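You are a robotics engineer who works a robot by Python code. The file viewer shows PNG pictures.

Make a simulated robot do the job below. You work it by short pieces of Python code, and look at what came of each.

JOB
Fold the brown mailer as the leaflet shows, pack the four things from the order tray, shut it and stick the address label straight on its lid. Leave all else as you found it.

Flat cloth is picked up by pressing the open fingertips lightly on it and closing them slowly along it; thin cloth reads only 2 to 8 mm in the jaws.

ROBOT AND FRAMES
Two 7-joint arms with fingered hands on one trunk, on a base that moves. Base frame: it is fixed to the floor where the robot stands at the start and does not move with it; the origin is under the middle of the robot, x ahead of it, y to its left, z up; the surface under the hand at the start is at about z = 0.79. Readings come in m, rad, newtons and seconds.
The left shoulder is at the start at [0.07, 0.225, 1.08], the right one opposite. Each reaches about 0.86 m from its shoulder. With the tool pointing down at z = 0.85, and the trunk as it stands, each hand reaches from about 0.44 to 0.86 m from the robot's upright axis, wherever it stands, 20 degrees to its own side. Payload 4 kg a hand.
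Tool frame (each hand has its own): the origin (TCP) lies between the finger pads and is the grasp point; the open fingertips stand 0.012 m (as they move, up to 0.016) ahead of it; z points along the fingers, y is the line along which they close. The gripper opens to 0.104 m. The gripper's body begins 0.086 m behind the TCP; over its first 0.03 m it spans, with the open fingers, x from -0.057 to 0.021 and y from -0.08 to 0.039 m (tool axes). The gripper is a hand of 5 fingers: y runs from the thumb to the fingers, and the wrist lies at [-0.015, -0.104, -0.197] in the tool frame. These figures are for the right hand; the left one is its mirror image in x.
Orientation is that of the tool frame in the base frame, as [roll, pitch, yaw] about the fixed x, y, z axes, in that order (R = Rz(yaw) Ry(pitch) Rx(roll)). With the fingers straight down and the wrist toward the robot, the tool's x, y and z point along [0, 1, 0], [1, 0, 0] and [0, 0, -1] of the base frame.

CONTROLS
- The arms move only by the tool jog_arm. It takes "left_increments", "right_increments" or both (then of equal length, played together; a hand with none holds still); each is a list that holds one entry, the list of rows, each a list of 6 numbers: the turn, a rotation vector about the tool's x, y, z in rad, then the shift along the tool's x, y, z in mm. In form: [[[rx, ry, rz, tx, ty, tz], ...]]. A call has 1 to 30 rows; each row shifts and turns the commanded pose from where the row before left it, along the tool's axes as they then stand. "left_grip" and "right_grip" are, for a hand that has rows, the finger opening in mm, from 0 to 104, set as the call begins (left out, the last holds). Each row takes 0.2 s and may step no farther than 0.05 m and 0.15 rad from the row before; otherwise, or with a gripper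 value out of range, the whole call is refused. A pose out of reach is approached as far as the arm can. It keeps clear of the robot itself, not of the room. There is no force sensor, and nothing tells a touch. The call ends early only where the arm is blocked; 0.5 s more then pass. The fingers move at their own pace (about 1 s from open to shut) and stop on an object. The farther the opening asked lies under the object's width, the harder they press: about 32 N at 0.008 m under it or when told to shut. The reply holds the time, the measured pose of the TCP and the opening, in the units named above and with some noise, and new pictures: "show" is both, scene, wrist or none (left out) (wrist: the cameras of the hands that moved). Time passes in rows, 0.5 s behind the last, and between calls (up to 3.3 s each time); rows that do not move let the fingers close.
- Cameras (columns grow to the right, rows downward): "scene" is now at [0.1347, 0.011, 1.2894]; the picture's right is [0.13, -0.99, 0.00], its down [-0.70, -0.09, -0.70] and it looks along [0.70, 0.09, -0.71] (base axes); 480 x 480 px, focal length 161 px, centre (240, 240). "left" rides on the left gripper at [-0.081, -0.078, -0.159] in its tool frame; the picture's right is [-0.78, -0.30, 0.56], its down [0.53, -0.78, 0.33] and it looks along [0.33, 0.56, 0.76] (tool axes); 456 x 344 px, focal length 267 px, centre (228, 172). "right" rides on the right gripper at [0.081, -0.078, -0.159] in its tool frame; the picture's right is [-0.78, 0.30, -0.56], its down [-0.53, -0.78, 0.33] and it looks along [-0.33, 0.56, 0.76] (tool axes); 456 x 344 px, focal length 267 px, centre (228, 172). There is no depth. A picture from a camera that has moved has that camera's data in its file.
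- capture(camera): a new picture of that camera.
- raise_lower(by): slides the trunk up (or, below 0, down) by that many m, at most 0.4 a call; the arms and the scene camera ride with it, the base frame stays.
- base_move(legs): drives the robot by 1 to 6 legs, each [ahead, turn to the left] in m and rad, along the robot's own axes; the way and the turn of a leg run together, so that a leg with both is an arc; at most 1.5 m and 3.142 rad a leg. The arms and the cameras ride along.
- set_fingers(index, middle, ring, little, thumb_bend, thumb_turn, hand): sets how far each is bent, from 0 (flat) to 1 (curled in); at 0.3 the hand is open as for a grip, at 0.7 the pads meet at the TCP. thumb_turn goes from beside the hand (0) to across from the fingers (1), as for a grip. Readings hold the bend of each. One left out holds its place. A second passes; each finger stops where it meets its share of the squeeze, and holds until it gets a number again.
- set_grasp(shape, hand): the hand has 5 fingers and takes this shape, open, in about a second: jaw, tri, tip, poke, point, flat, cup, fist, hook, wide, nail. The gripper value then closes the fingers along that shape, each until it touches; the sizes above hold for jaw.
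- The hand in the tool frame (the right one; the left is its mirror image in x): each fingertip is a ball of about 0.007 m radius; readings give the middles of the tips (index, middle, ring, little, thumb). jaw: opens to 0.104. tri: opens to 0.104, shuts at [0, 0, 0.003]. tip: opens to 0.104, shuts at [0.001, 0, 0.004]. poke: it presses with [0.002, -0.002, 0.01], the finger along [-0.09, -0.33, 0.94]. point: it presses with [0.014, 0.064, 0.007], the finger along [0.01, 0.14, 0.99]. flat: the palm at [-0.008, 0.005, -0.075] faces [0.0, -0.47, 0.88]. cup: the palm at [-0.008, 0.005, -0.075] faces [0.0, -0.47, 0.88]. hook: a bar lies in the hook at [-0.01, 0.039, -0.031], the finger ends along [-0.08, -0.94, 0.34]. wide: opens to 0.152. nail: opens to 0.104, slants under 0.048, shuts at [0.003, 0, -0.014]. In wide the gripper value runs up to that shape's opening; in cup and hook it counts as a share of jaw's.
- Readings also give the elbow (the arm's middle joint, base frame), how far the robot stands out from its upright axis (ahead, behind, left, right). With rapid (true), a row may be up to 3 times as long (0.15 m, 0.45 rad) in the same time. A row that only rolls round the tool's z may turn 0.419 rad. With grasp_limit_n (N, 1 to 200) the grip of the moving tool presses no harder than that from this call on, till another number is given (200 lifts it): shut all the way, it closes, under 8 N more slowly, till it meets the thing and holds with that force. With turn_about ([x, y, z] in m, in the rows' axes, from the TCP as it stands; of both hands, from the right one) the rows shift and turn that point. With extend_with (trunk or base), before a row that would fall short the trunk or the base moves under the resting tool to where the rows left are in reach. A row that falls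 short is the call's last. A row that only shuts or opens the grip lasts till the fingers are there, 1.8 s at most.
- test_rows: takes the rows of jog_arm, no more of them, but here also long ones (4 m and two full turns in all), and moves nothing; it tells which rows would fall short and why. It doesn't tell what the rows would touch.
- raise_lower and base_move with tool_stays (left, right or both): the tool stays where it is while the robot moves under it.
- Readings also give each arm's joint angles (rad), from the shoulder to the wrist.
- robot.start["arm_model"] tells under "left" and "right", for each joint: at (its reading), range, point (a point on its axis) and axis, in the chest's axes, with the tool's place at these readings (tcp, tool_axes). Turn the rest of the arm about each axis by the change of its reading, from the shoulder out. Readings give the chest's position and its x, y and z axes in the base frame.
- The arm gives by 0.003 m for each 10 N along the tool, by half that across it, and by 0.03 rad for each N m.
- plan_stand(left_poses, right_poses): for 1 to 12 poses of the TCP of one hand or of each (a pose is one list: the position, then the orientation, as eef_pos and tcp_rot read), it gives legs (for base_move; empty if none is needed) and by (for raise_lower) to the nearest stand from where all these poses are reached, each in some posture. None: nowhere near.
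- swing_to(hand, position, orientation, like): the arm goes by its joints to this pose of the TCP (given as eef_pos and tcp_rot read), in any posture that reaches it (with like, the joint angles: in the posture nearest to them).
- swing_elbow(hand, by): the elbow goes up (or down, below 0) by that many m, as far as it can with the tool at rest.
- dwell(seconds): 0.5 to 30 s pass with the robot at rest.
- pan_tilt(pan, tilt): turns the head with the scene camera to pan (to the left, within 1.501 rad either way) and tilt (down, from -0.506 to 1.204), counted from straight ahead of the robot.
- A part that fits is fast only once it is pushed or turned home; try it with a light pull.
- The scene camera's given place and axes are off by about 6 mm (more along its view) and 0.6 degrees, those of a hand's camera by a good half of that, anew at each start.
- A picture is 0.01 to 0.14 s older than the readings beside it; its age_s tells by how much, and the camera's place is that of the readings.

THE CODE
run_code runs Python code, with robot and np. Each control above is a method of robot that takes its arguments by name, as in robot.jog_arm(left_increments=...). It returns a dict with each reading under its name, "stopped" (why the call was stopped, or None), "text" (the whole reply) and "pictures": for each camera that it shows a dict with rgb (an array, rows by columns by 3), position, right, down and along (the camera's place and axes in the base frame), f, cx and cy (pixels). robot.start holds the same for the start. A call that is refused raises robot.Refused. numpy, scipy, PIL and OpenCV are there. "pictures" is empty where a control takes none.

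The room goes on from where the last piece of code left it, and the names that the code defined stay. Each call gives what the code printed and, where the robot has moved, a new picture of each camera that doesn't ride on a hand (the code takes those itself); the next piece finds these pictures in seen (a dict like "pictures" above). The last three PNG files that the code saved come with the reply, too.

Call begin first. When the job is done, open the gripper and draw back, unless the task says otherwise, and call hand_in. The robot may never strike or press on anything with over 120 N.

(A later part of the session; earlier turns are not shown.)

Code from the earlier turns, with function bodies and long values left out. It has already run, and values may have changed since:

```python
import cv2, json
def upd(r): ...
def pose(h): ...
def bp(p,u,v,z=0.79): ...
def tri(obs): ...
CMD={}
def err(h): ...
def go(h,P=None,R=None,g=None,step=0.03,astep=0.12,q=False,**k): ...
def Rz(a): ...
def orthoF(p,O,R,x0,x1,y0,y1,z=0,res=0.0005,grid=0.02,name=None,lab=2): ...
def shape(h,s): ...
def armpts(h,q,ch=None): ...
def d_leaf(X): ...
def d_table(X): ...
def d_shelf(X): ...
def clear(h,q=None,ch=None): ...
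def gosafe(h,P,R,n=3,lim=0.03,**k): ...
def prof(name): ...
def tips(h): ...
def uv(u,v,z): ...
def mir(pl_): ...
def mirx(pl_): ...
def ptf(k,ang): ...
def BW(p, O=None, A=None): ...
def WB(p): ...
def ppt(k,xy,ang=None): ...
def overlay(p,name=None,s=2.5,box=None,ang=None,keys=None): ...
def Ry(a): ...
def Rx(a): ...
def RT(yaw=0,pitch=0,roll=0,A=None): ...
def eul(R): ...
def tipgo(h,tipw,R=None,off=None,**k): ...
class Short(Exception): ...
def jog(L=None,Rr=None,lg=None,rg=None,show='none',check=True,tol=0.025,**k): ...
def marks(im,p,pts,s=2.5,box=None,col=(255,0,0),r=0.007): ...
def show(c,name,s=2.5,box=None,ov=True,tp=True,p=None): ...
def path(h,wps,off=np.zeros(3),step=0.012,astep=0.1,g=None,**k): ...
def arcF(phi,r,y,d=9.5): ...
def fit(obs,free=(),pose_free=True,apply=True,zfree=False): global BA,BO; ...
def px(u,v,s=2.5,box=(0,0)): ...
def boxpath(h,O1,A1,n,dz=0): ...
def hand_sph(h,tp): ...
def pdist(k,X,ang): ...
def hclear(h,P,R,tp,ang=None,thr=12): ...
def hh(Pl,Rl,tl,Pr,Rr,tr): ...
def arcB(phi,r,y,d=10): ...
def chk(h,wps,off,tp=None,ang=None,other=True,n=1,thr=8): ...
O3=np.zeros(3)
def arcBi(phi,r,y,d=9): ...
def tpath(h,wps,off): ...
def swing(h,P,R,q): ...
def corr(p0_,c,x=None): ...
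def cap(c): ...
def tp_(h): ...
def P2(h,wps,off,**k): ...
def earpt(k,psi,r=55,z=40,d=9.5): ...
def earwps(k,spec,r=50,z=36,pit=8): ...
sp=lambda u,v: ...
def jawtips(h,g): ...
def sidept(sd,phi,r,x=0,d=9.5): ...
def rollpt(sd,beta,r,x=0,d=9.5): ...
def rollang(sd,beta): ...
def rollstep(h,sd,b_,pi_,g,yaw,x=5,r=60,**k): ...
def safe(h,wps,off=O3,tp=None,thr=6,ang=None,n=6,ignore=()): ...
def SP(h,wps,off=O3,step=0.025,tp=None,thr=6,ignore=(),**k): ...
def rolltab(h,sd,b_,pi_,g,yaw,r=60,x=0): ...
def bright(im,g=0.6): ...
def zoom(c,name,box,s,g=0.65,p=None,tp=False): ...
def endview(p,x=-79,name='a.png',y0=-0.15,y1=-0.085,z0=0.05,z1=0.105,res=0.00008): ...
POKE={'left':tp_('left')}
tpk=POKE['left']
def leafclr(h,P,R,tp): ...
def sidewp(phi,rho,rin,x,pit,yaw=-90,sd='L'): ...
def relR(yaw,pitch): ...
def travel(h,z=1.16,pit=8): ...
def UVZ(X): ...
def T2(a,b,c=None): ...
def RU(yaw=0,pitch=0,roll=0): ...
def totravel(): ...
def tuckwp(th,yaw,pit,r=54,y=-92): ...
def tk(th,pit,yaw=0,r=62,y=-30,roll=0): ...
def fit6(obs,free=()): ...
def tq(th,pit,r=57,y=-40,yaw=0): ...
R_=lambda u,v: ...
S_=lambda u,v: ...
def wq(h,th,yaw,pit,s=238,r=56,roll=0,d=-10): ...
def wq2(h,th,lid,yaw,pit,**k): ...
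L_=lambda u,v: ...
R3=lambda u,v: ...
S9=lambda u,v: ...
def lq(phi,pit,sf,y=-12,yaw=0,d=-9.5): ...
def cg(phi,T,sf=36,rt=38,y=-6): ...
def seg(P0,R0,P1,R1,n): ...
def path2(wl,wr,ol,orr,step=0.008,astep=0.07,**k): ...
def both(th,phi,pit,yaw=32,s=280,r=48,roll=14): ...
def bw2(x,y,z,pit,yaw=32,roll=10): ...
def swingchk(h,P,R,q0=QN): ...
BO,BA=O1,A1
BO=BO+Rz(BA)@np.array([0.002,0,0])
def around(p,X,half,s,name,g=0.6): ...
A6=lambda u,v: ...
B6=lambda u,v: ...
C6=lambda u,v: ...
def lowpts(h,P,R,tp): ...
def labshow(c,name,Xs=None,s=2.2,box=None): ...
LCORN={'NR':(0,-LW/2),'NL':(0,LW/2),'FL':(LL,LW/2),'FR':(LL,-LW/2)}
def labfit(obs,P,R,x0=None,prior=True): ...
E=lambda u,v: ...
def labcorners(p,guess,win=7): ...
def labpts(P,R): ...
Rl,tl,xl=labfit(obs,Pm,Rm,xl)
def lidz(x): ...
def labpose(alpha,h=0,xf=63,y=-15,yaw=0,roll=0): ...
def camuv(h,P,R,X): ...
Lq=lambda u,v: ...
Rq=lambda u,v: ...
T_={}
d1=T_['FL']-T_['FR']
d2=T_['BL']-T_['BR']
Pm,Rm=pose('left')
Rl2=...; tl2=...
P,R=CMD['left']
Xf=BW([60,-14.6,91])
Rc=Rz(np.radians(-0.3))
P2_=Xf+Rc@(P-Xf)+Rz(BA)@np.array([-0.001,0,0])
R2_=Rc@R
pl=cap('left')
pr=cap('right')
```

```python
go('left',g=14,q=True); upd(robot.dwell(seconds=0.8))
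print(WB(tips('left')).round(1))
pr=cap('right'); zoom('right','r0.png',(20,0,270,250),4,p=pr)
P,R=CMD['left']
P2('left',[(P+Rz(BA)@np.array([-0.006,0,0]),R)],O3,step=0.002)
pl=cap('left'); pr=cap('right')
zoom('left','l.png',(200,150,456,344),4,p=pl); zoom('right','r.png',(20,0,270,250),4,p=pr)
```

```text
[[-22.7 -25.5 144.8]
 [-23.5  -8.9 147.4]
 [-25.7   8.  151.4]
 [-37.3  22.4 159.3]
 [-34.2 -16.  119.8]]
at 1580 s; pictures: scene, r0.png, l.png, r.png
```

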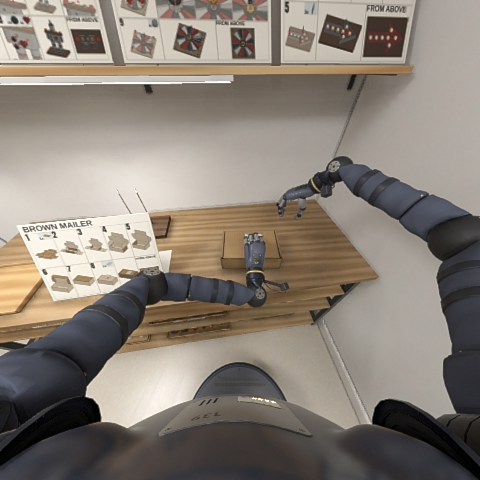

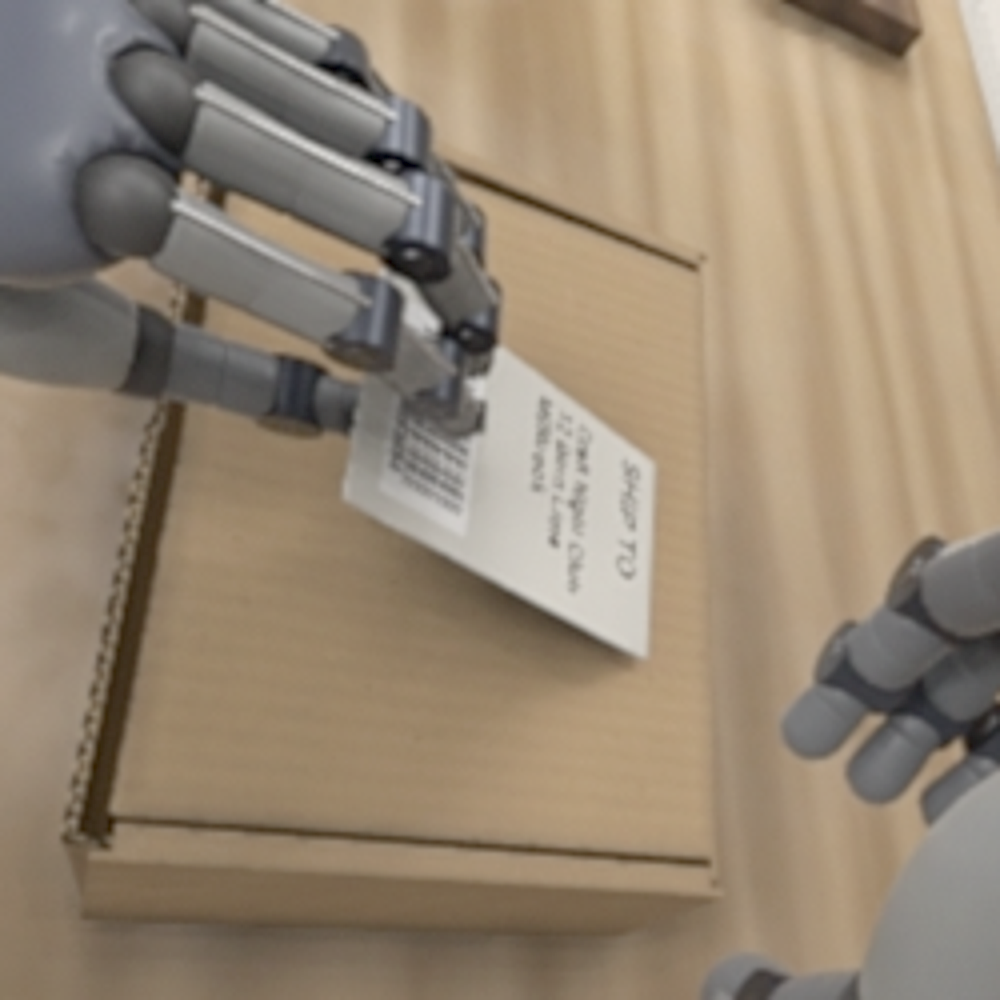

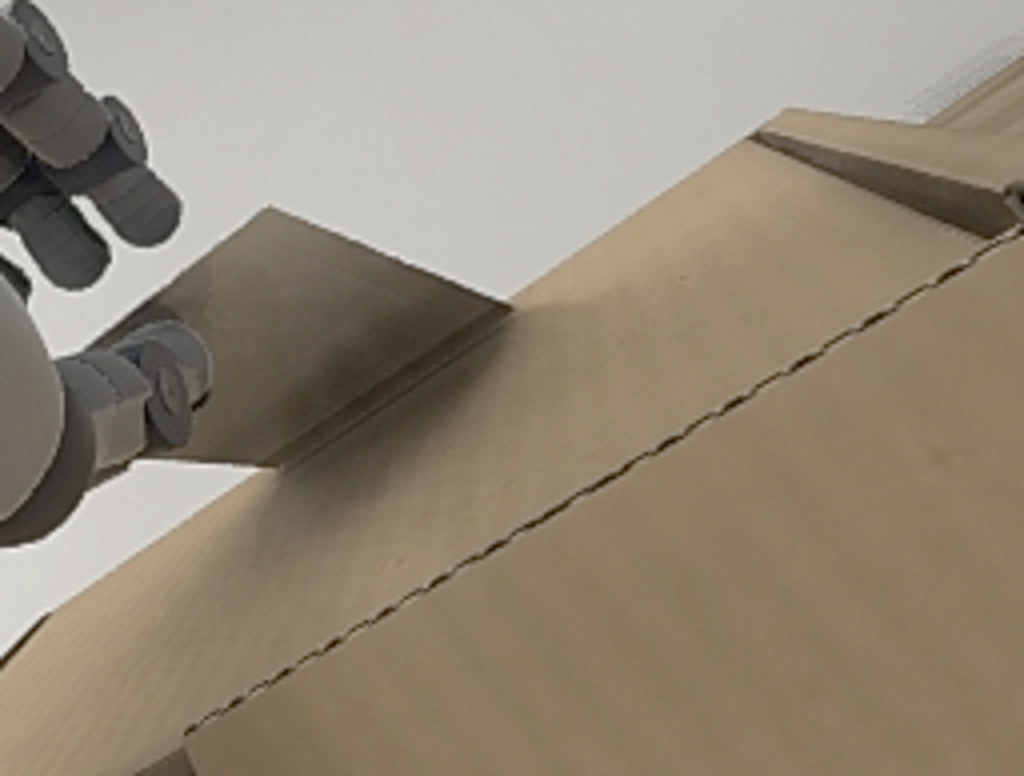

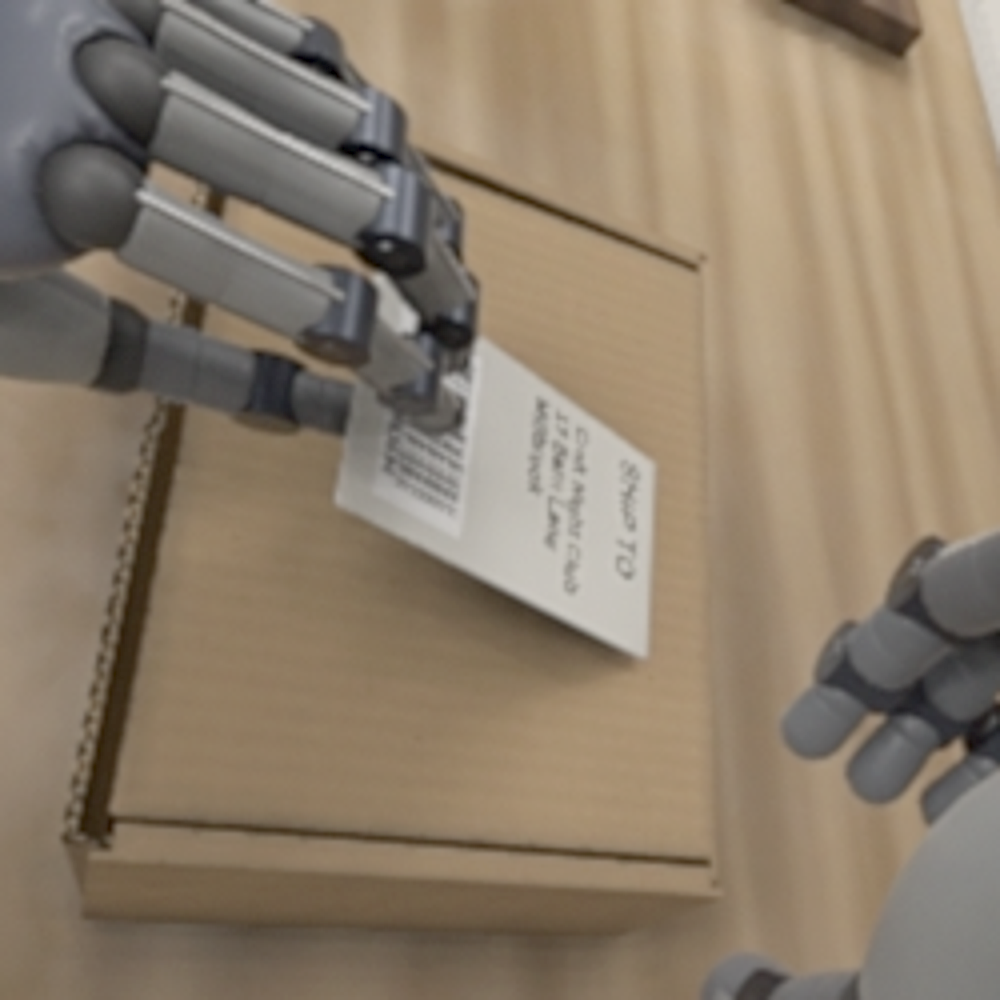

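```python
def sub(p,pts,s,o):
    g=cv2.cvtColor(p['rgb'],cv2.COLOR_RGB2GRAY); return g
Lq=lambda u,v:(pl,*px(u,v,4,(200,150))); Rq=lambda u,v:(pr,*px(u,v,4,(20,0)))
for k,o in {'FR':[Lq(514,309),Rq(647,660)],'FL':[Lq(279,467),Rq(655,463)],'NR':[Lq(272,206),Rq(335,503)],'BR':[Lq(750,137),Rq(711,860)],'BL':[Lq(50,613),Rq(698,268)]}.items():
    X,res=tri(o); T_[k]=WB(X); print(k,T_[k].round(1),res)
d1=T_['FL']-T_['FR']; d2=T_['BL']-T_['BR']; d3=T_['FR']-T_['NR']
print('label edge yaw,roll',np.degrees(np.arctan2(-d1[0],d1[1])).round(2),np.degrees(np.arctan2(d1[2],d1[1])).round(2),np.linalg.norm(d1).round(1),'side yaw',np.degrees(np.arctan2(d3[1],d3[0])).round(2))
print('lid edge yaw,roll',np.degrees(np.arctan2(-d2[0],d2[1])).round(2),np.degrees(np.arctan2(d2[2],d2[1])).round(2),np.linalg.norm(d2).round(1))
print(WB(tips('left')).round(1))
orthoF(pr,BW([0,0,80]),Rz(BA),-0.1,0.1,-0.14,0.14,res=0.0003,grid=0.02,name='o.png')
```

```text
FR [ 58.5 -54.6  80.1] [array([ 0.4, -0.1]), array([ 0. , -0.3])]
FL [61.2 20.2 80.1] [array([-0.1, -0. ]), array([0. , 0.1])]
NR [-44.1 -50.9 126.5] [array([-0.3,  0. ]), array([0. , 0.2])]
BR [  80.4 -119.5   79.9] [array([-0.7,  0.2]), array([-0.1,  0.5])]
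BL [ 79.4 117.3  79.6] [array([ 0.9, -0.1]), array([-0.2, -0.7])]
label edge yaw,roll -2.04 0.06 74.9 side yaw -2.09
lid edge yaw,roll 0.23 -0.09 236.7
[[-28.6 -25.2 142.9]
 [-29.5  -8.5 145.5]
 [-31.7   8.3 149.4]
 [-43.3  22.7 157.3]
 [-40.1 -15.7 117.9]]
at 1580 s; pictures: o.png
```

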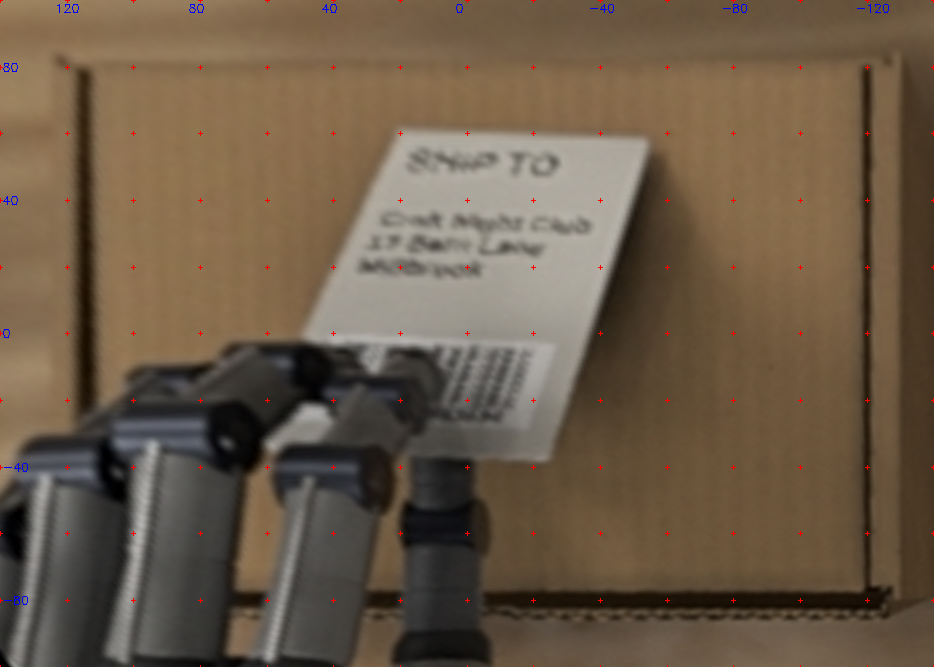

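```python
import inspect
print(tpk, POKE)
pr=cap('right'); pl=cap('left')
zoom('right','r.png',(20,0,270,250),4,p=pr)
zoom('left','l.png',(200,150,456,344),4,p=pl)
orthoF(pr,BW([0,0,80]),Rz(BA),-0.1,0.1,-0.14,0.14,res=0.0003,name='o.png')
print(WB(pose('left')[0]), WB(tips('left')).round(1), WB(pose('right')[0]))
```

```text
[[-0.001   0.0012  0.0024]
 [ 0.0101 -0.0043 -0.0466]
 [ 0.0251 -0.0068 -0.0553]
 [ 0.037  -0.0075 -0.0619]
 [-0.006  -0.0031 -0.0413]] {'left': array([[-0.001 ,  0.0012,  0.0024],
       [ 0.0101, -0.0043, -0.0466],
       [ 0.0251, -0.0068, -0.0553],
       [ 0.037 , -0.0075, -0.0619],
       [-0.006 , -0.0031, -0.0413]])}
[-37.7522 -17.8707 132.5   ] [[-28.6 -25.2 142.9]
 [-29.5  -8.5 145.5]
 [-31.7   8.3 149.4]
 [-43.3  22.7 157.3]
 [-40.1 -15.7 117.9]] [  28.6742 -149.4116  214.2   ]
at 1580 s; pictures: r.png, l.png, o.png
```

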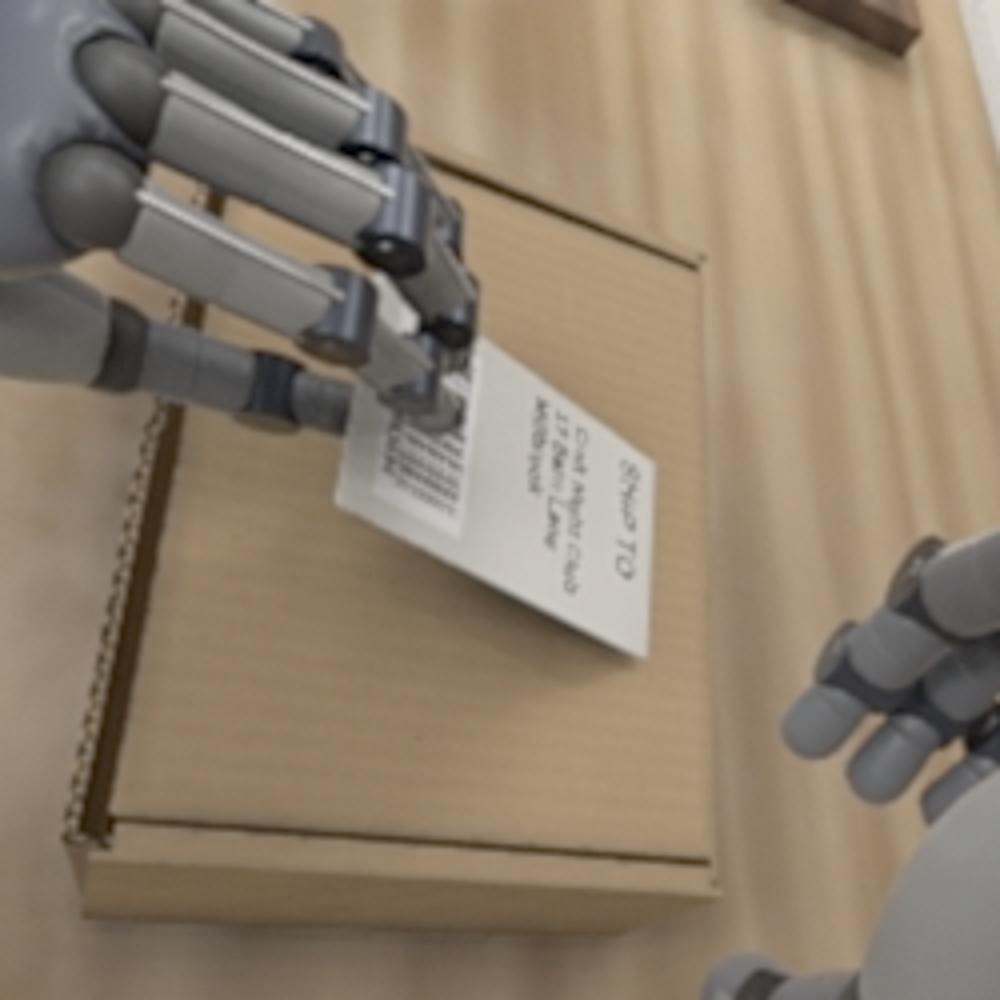

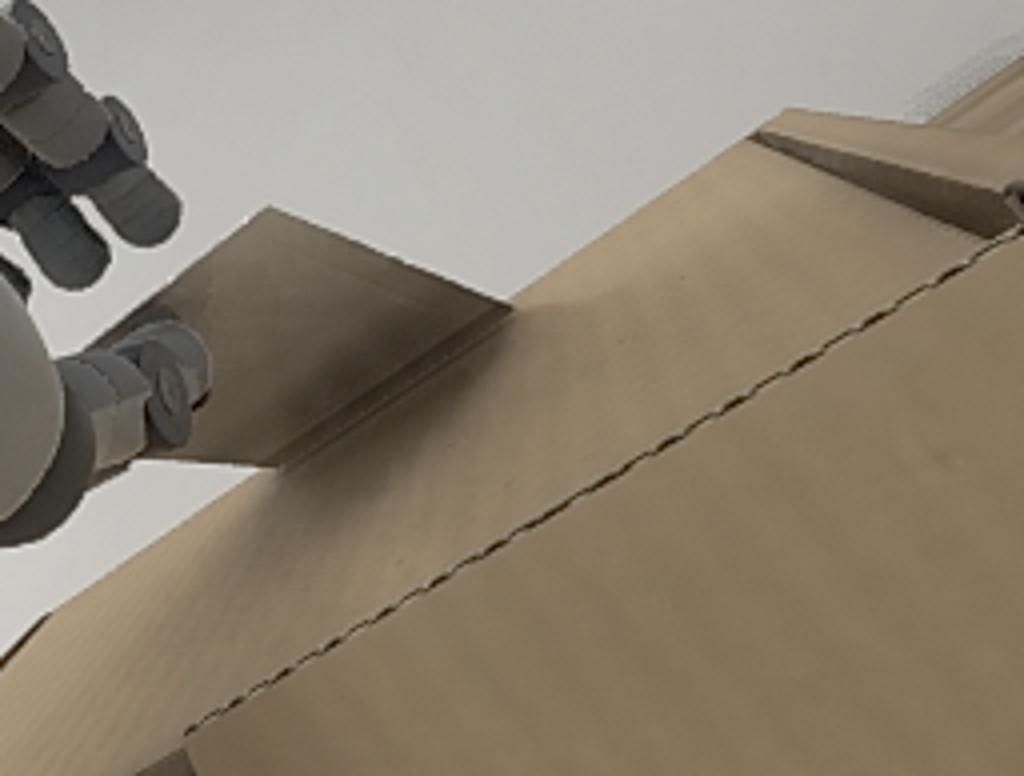

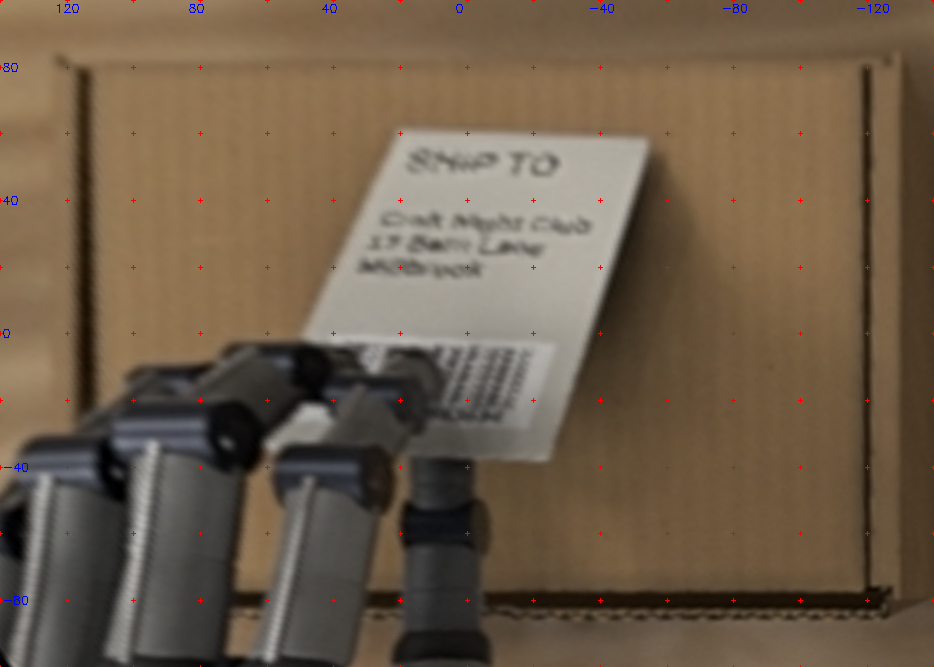

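```python
def mv(h,d,step=0.001,**k):
    P,R=CMD[h]; return go(h,P+Rz(BA)@np.array(d)/1000,R,step=step,q=True,**k)
mv('left',[1,-4,0])
robot.dwell(seconds=0.5)
pr=cap('right'); pl=cap('left')
zoom('right','r.png',(20,0,270,250),4,p=pr)
zoom('left','l.png',(200,150,456,344),4,p=pl)
orthoF(pr,BW([0,0,80]),Rz(BA),-0.1,0.1,-0.14,0.14,res=0.0003,name='o.png')
print(WB(pose('left')[0]), WB(tips('left')).round(1), WB(pose('right')[0]))
```

```text
[-36.5735 -21.3103 133.9   ] [[-27.4 -28.6 144.3]
 [-28.3 -12.  146.9]
 [-30.5   4.9 150.8]
 [-42.1  19.3 158.7]
 [-38.9 -19.1 119.3]] [  28.6524 -149.5092  214.2   ]
at 1582 s; pictures: scene, r.png, l.png, o.png
```

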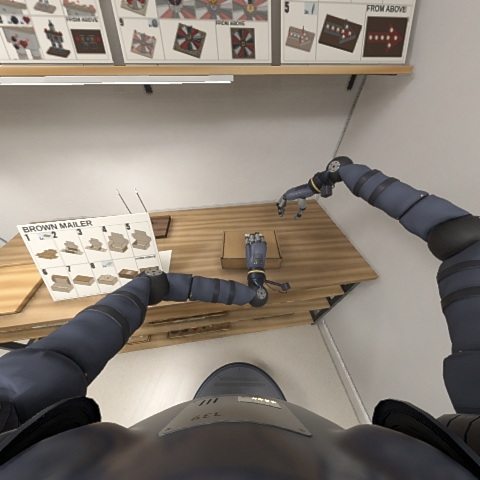

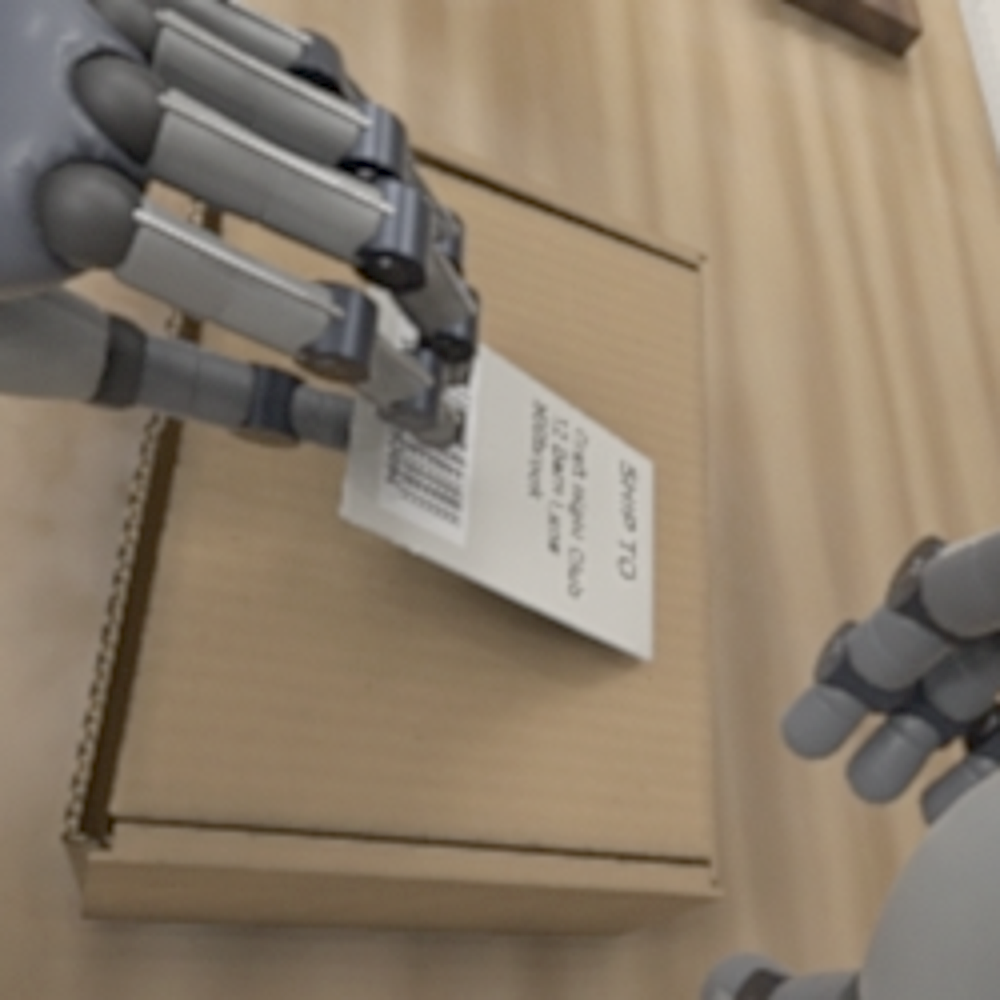

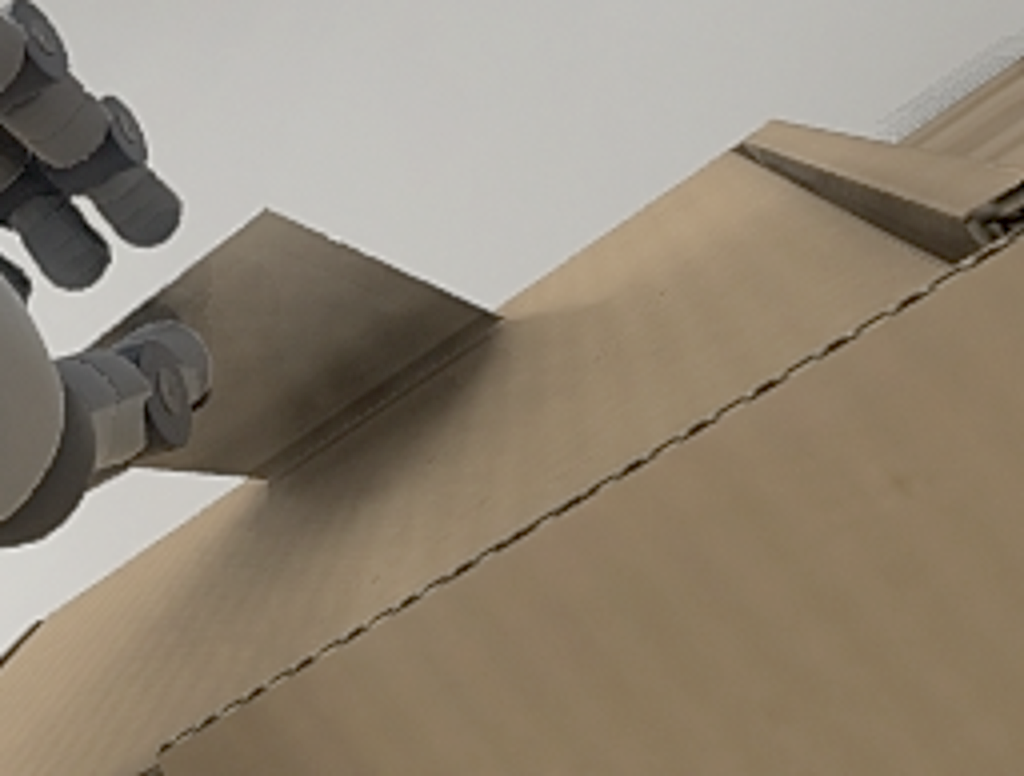

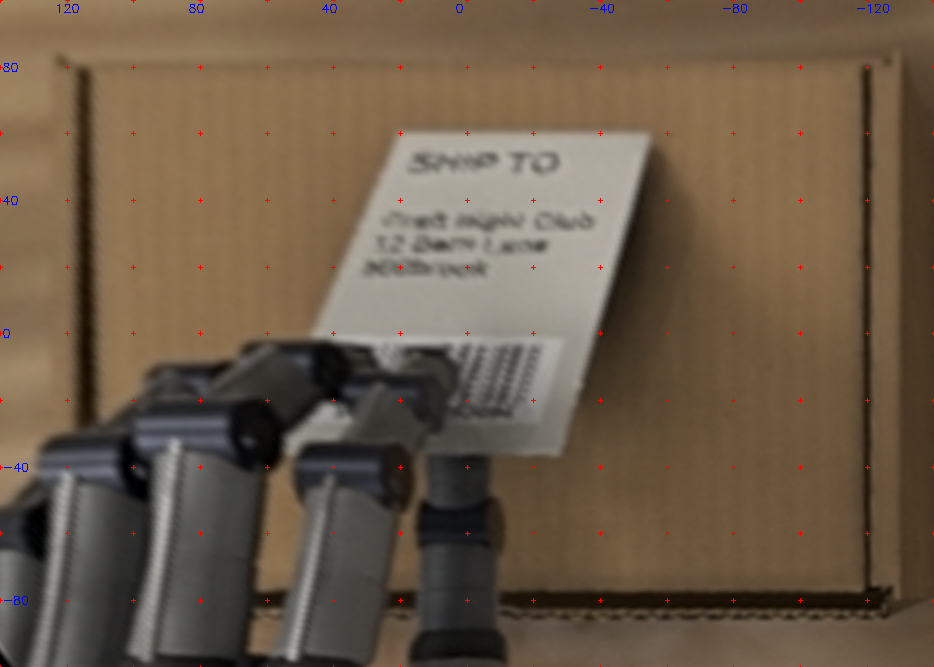

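```python
P,R=pose('left'); c,r,n=hand_sph('left',tp_('left'))
X=WB(c@R.T+P)
for x,rr,nn in zip(X,r,n): print(nn,x.round(0),rr, round(x[2]-rr))
print(clear('left'))
```

```text
idx [-100.  -36.  192.] 9.5 183
idx [-90. -36. 188.] 9.375 178
idx [-79. -35. 183.] 9.25 174
idx [-69. -34. 179.] 9.125 170
idx [-58. -33. 174.] 9.0 165
idx [-58. -33. 174.] 9.0 165
idx [-52. -32. 168.] 8.6 160
idx [-46. -31. 162.] 8.2 154
idx [-40. -30. 156.] 7.8 148
idx [-34. -29. 150.] 7.4 143
idx [-27. -29. 144.] 7.0 137
mid [-102.  -18.  198.] 9.5 189
mid [-90. -18. 195.] 9.375 186
mid [-78. -17. 192.] 9.25 182
mid [-66. -17. 188.] 9.125 179
mid [-54. -16. 185.] 9.0 176
mid [-54. -16. 185.] 9.0 176
mid [-49. -15. 177.] 8.6 169
mid [-44. -15. 170.] 8.2 162
mid [-38. -14. 162.] 7.8 154
mid [-33. -13. 155.] 7.4 147
mid [-28. -12. 147.] 7.0 140
ring [-104.    1.  198.] 9.5 189
ring [-93.   1. 195.] 9.375 185
ring [-81.   2. 191.] 9.25 182
ring [-70.   2. 187.] 9.125 178
ring [-58.   2. 183.] 9.0 174
ring [-58.   2. 183.] 9.0 174
ring [-53.   3. 177.] 8.6 168
ring [-47.   3. 170.] 8.2 162
ring [-42.   4. 164.] 7.8 156
ring [-36.   4. 157.] 7.4 150
ring [-30.   5. 151.] 7.0 144
lit [-109.   18.  194.] 9.5 184
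lit [-100.   18.  191.] 9.375 181
lit [-90.  18. 188.] 9.25 178
lit [-80.  18. 185.] 9.125 176
lit [-71.  18. 182.] 9.0 173
lit [-71.  18. 182.] 9.0 173
lit [-65.  18. 177.] 8.6 169
lit [-59.  18. 173.] 8.2 164
lit [-54.  19. 168.] 7.8 160
lit [-48.  19. 163.] 7.4 156
lit [-42.  19. 159.] 7.0 152
thumb [-138.  -31.  146.] 16.0 130
thumb [-126.  -30.  139.] 15.0 124
thumb [-115.  -29.  133.] 14.0 119
thumb [-104.  -28.  127.] 13.0 114
thumb [-92. -27. 121.] 12.0 109
thumb [-92. -27. 121.] 10.0 111
thumb [-82. -26. 120.] 9.4 111
thumb [-71. -24. 120.] 8.8 111
thumb [-60. -22. 120.] 8.2 112
thumb [-50. -21. 120.] 7.6 112
thumb [-39. -19. 119.] 7.0 112
palm [-112.  -33.  181.] 15.0 166
palm [-125.  -30.  168.] 16.0 152
palm [-139.  -26.  156.] 17.0 139
palm [-153.  -23.  143.] 18.0 125
palm [-167.  -19.  130.] 19.0 111
palm [-112.  -12.  184.] 15.0 169
palm [-125.  -11.  171.] 16.0 155
palm [-139.   -9.  157.] 17.0 140
palm [-153.   -8.  144.] 18.0 126
palm [-167.   -7.  131.] 19.0 112
palm [-112.   11.  186.] 15.0 171
palm [-126.   10.  173.] 16.0 157
palm [-139.    9.  160.] 17.0 143
palm [-153.    8.  146.] 18.0 128
palm [-167.    7.  133.] 19.0 114
wrist [-191.   -7.  131.] 33.0 98
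wrist [-225.   -6.  124.] 39.0 85
wrist [-259.   -6.  117.] 45.0 72
cam [-224. -105.  113.] 28.0 85
cam [-222.  -91.  118.] 10.0 108
cam [-220.  -71.  120.] 10.0 110
cam [-217.  -51.  121.] 10.0 111
cam [-215.  -31.  122.] 10.0 112
{'leaf': (0.171, 'upper'), 'table': (0.095, 'cam'), 'shelf': (0.51, 'hand'), 'rwall': (0.456, 'cam'), 'bwall': (0.532, 'hand')}
at 1582 s; pictures: none, as the robot has not moved
```

```python
mv('left',[-4.5,0,-15],step=0.002)
robot.dwell(seconds=0.5)
pr=cap('right'); pl=cap('left')
zoom('right','r.png',(20,0,270,250),4,p=pr)
zoom('left','l.png',(200,150,456,344),4,p=pl)
orthoF(pr,BW([0,0,80]),Rz(BA),-0.1,0.1,-0.14,0.14,res=0.0003,name='o.png')
print(WB(pose('left')[0]), WB(tips('left')).round(1), err('left'))
```

```text
[-40.8697 -22.1952 119.    ] [[-31.7 -29.5 129.4]
 [-32.6 -12.9 132. ]
 [-34.8   3.9 136. ]
 [-46.4  18.4 143.8]
 [-43.2 -20.  104.4]] (array([-0.7,  0.3, -1.2]), array([-0.1,  0.1,  0.1]))
at 1584 s; pictures: scene, r.png, l.png, o.png
```

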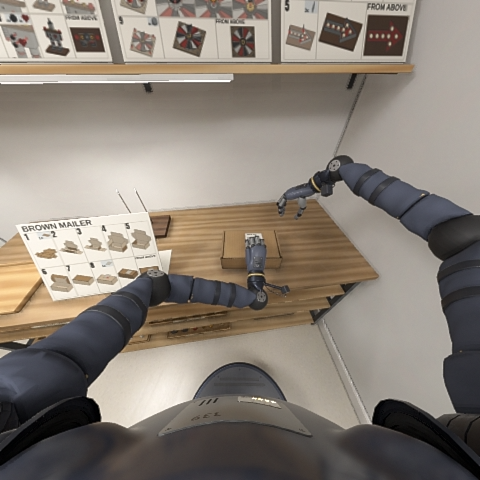

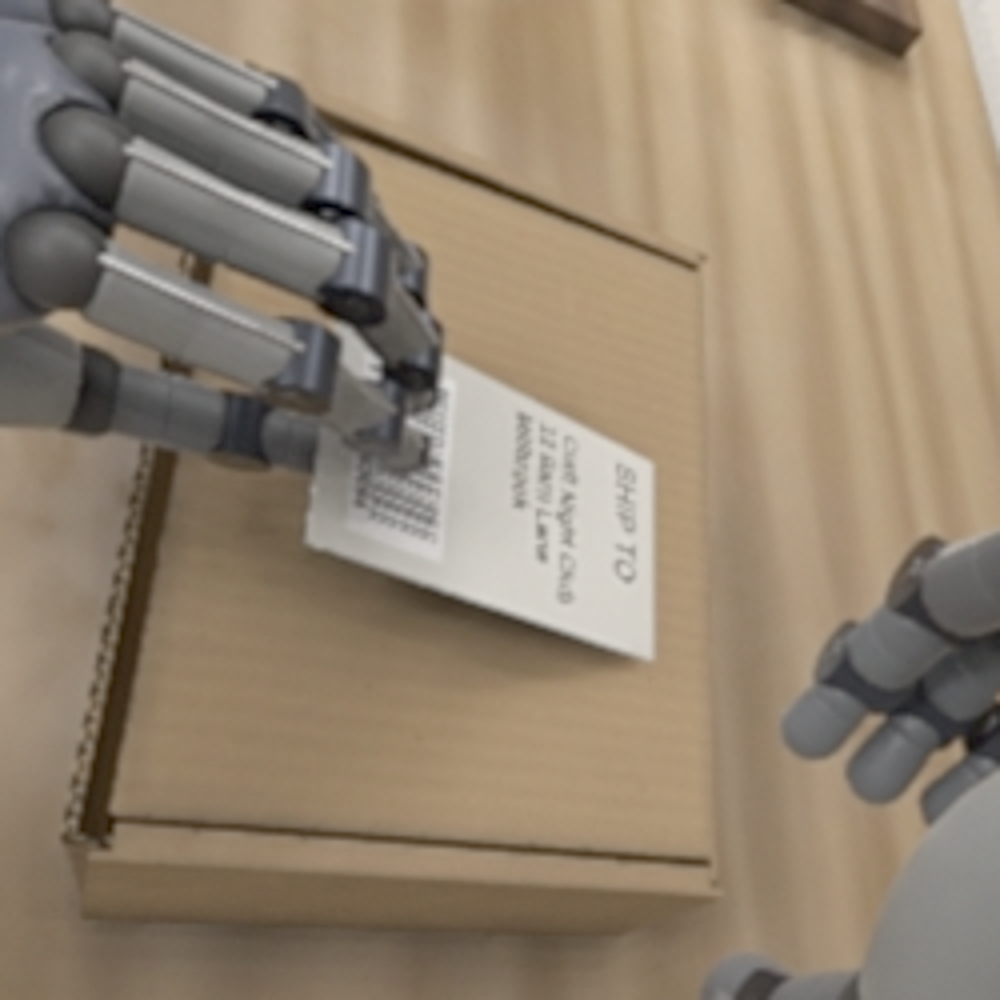

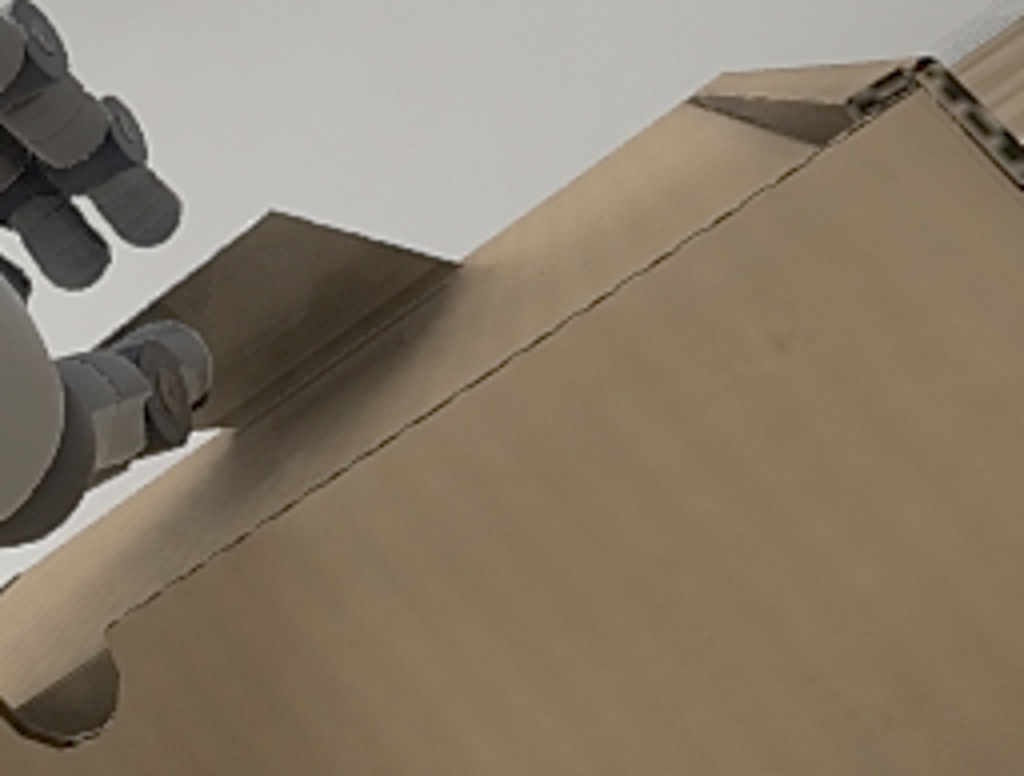

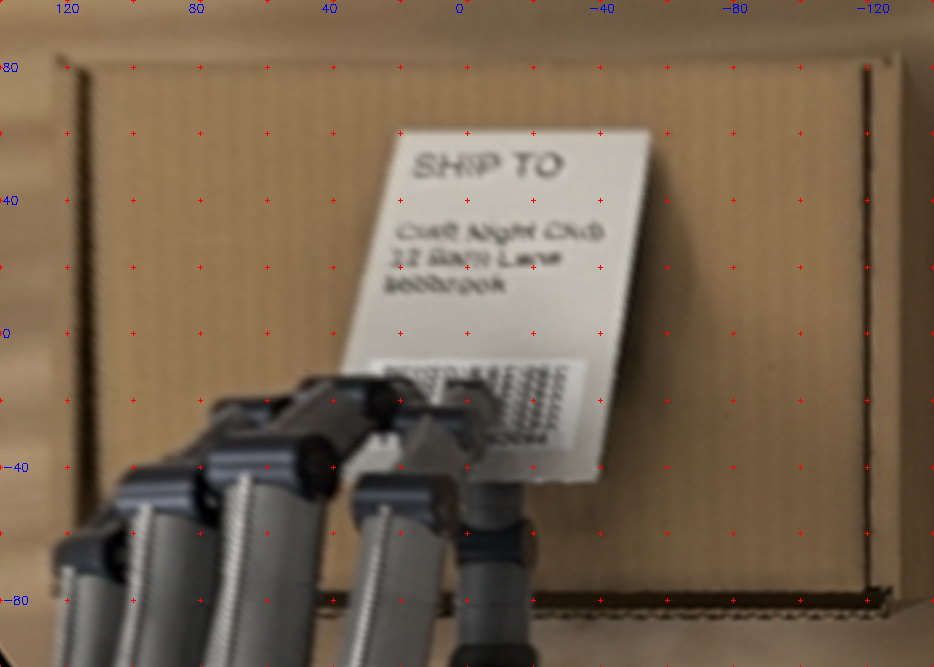

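```python
mv('left',[-2,0,-6],step=0.002)
mv('left',[-8,0,0],step=0.0015)
robot.dwell(seconds=0.5)
pr=cap('right'); pl=cap('left')
zoom('right','r.png',(20,0,270,250),4,p=pr)
zoom('left','l.png',(200,150,456,344),4,p=pl)
orthoF(pr,BW([0,0,80]),Rz(BA),-0.1,0.1,-0.14,0.14,res=0.0003,name='o.png')
print(WB(pose('left')[0]), WB(tips('left')).round(1), err('left'))
```

```text
[-51.2386 -21.8263 112.5   ] [[-42.1 -29.2 122.9]
 [-42.9 -12.6 125.5]
 [-45.    4.3 129.5]
 [-56.6  18.8 137.3]
 [-53.5 -19.6  97.9]] (array([-1.2,  0.6, -1.7]), array([-0.1,  0.2, -0.1]))
at 1588 s; pictures: scene, r.png, l.png, o.png
```

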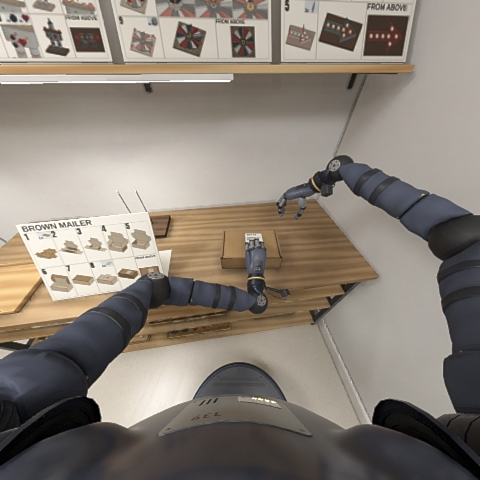

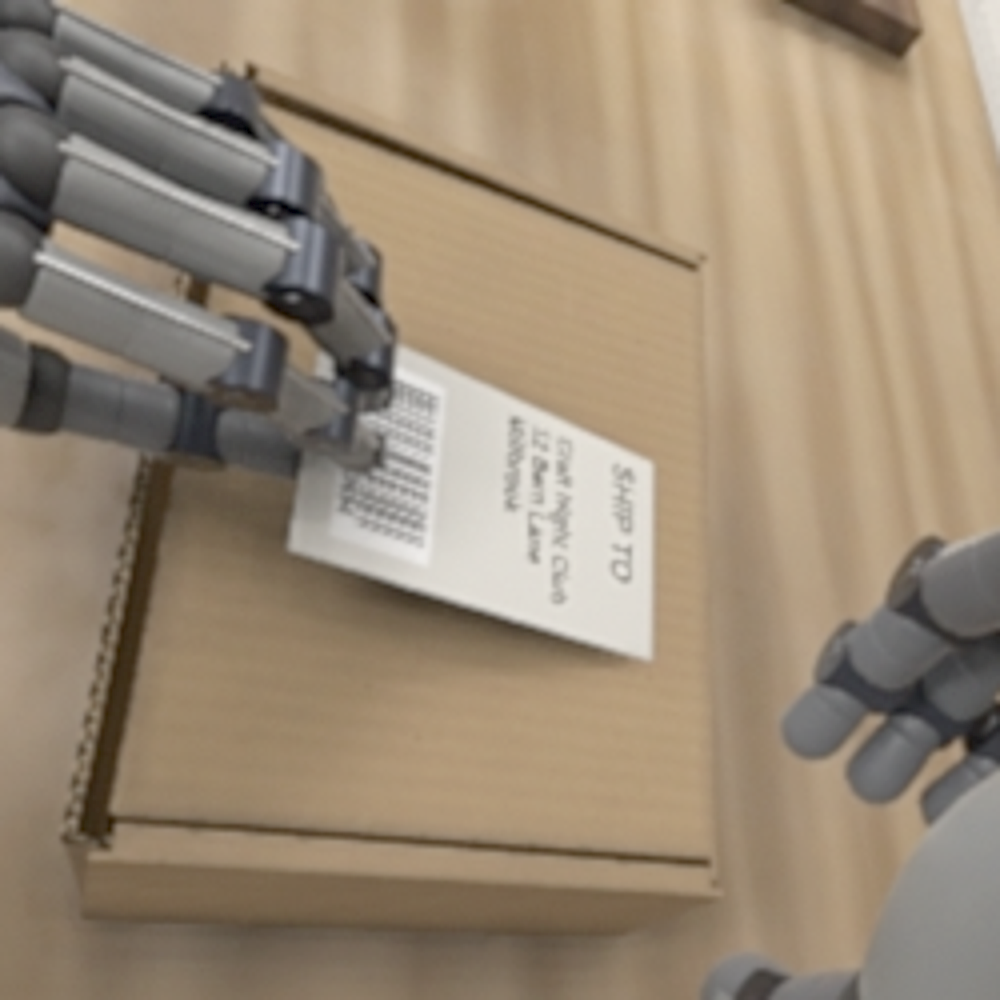

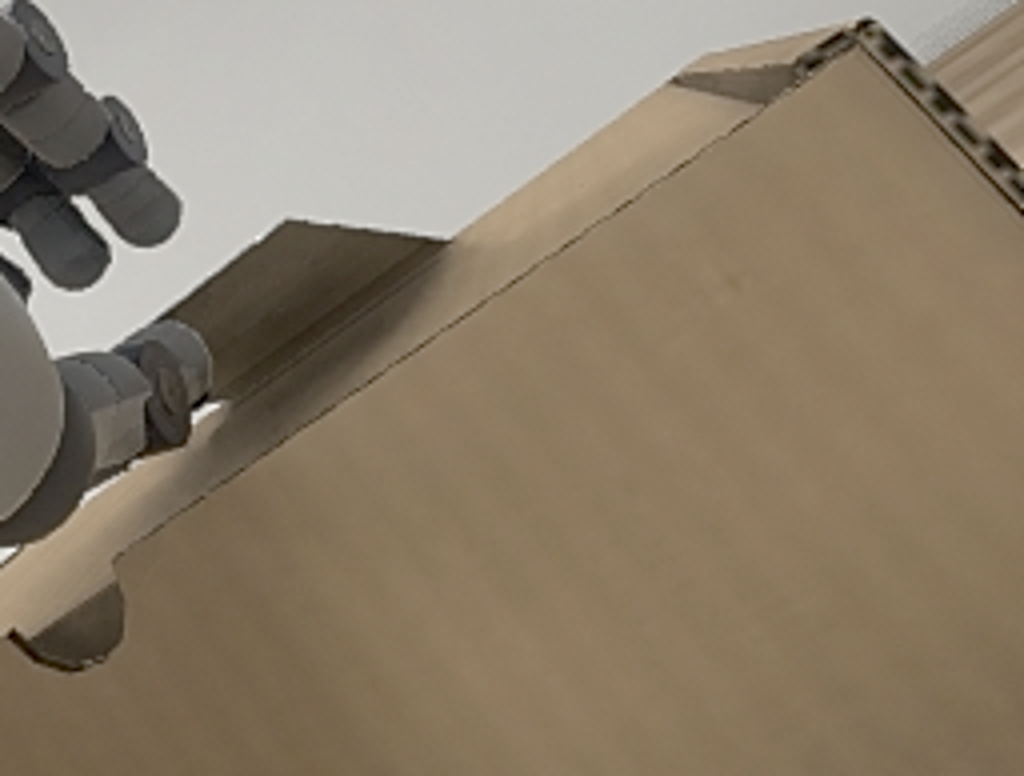

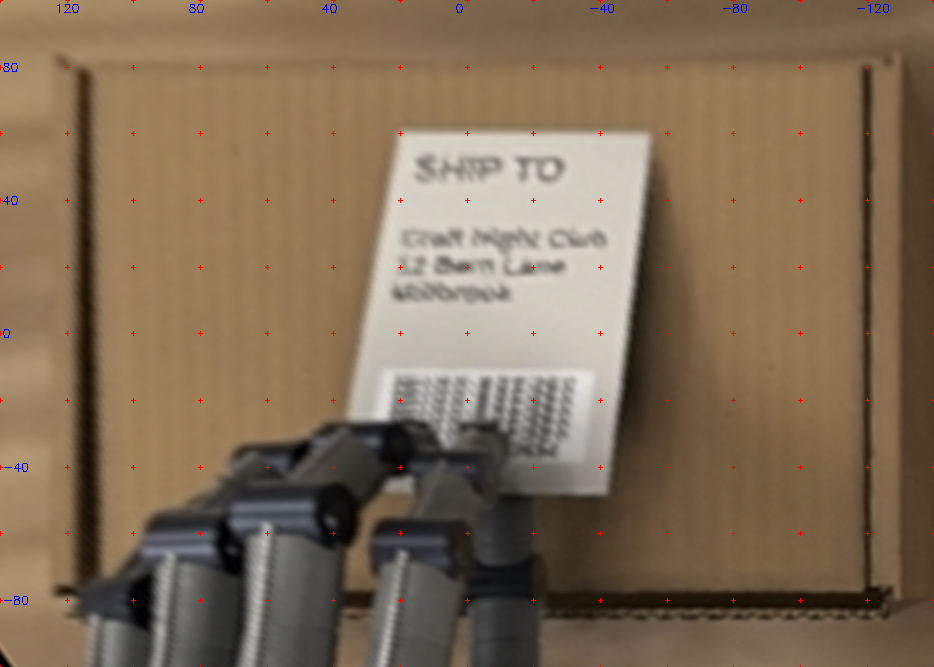

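```python
mv('left',[-16,0,0],step=0.0012)
robot.dwell(seconds=0.7)
pr=cap('right'); pl=cap('left')
zoom('right','r.png',(20,0,270,250),4,p=pr)
zoom('left','l.png',(200,150,456,344),4,p=pl)
orthoF(pr,BW([0,0,80]),Rz(BA),-0.1,0.1,-0.14,0.14,res=0.0003,name='o.png')
print(WB(pose('left')[0]), WB(tips('left')).round(1), err('left'))
```

```text
[-66.9762 -21.1806 113.2   ] [[-57.8 -28.5 123.6]
 [-58.6 -11.9 126.2]
 [-60.8   4.9 130.2]
 [-72.3  19.4 138. ]
 [-69.3 -19.   98.6]] (array([-1.1,  1.3, -1. ]), array([-0.1,  0.2, -0.1]))
at 1591 s; pictures: scene, r.png, l.png, o.png
```

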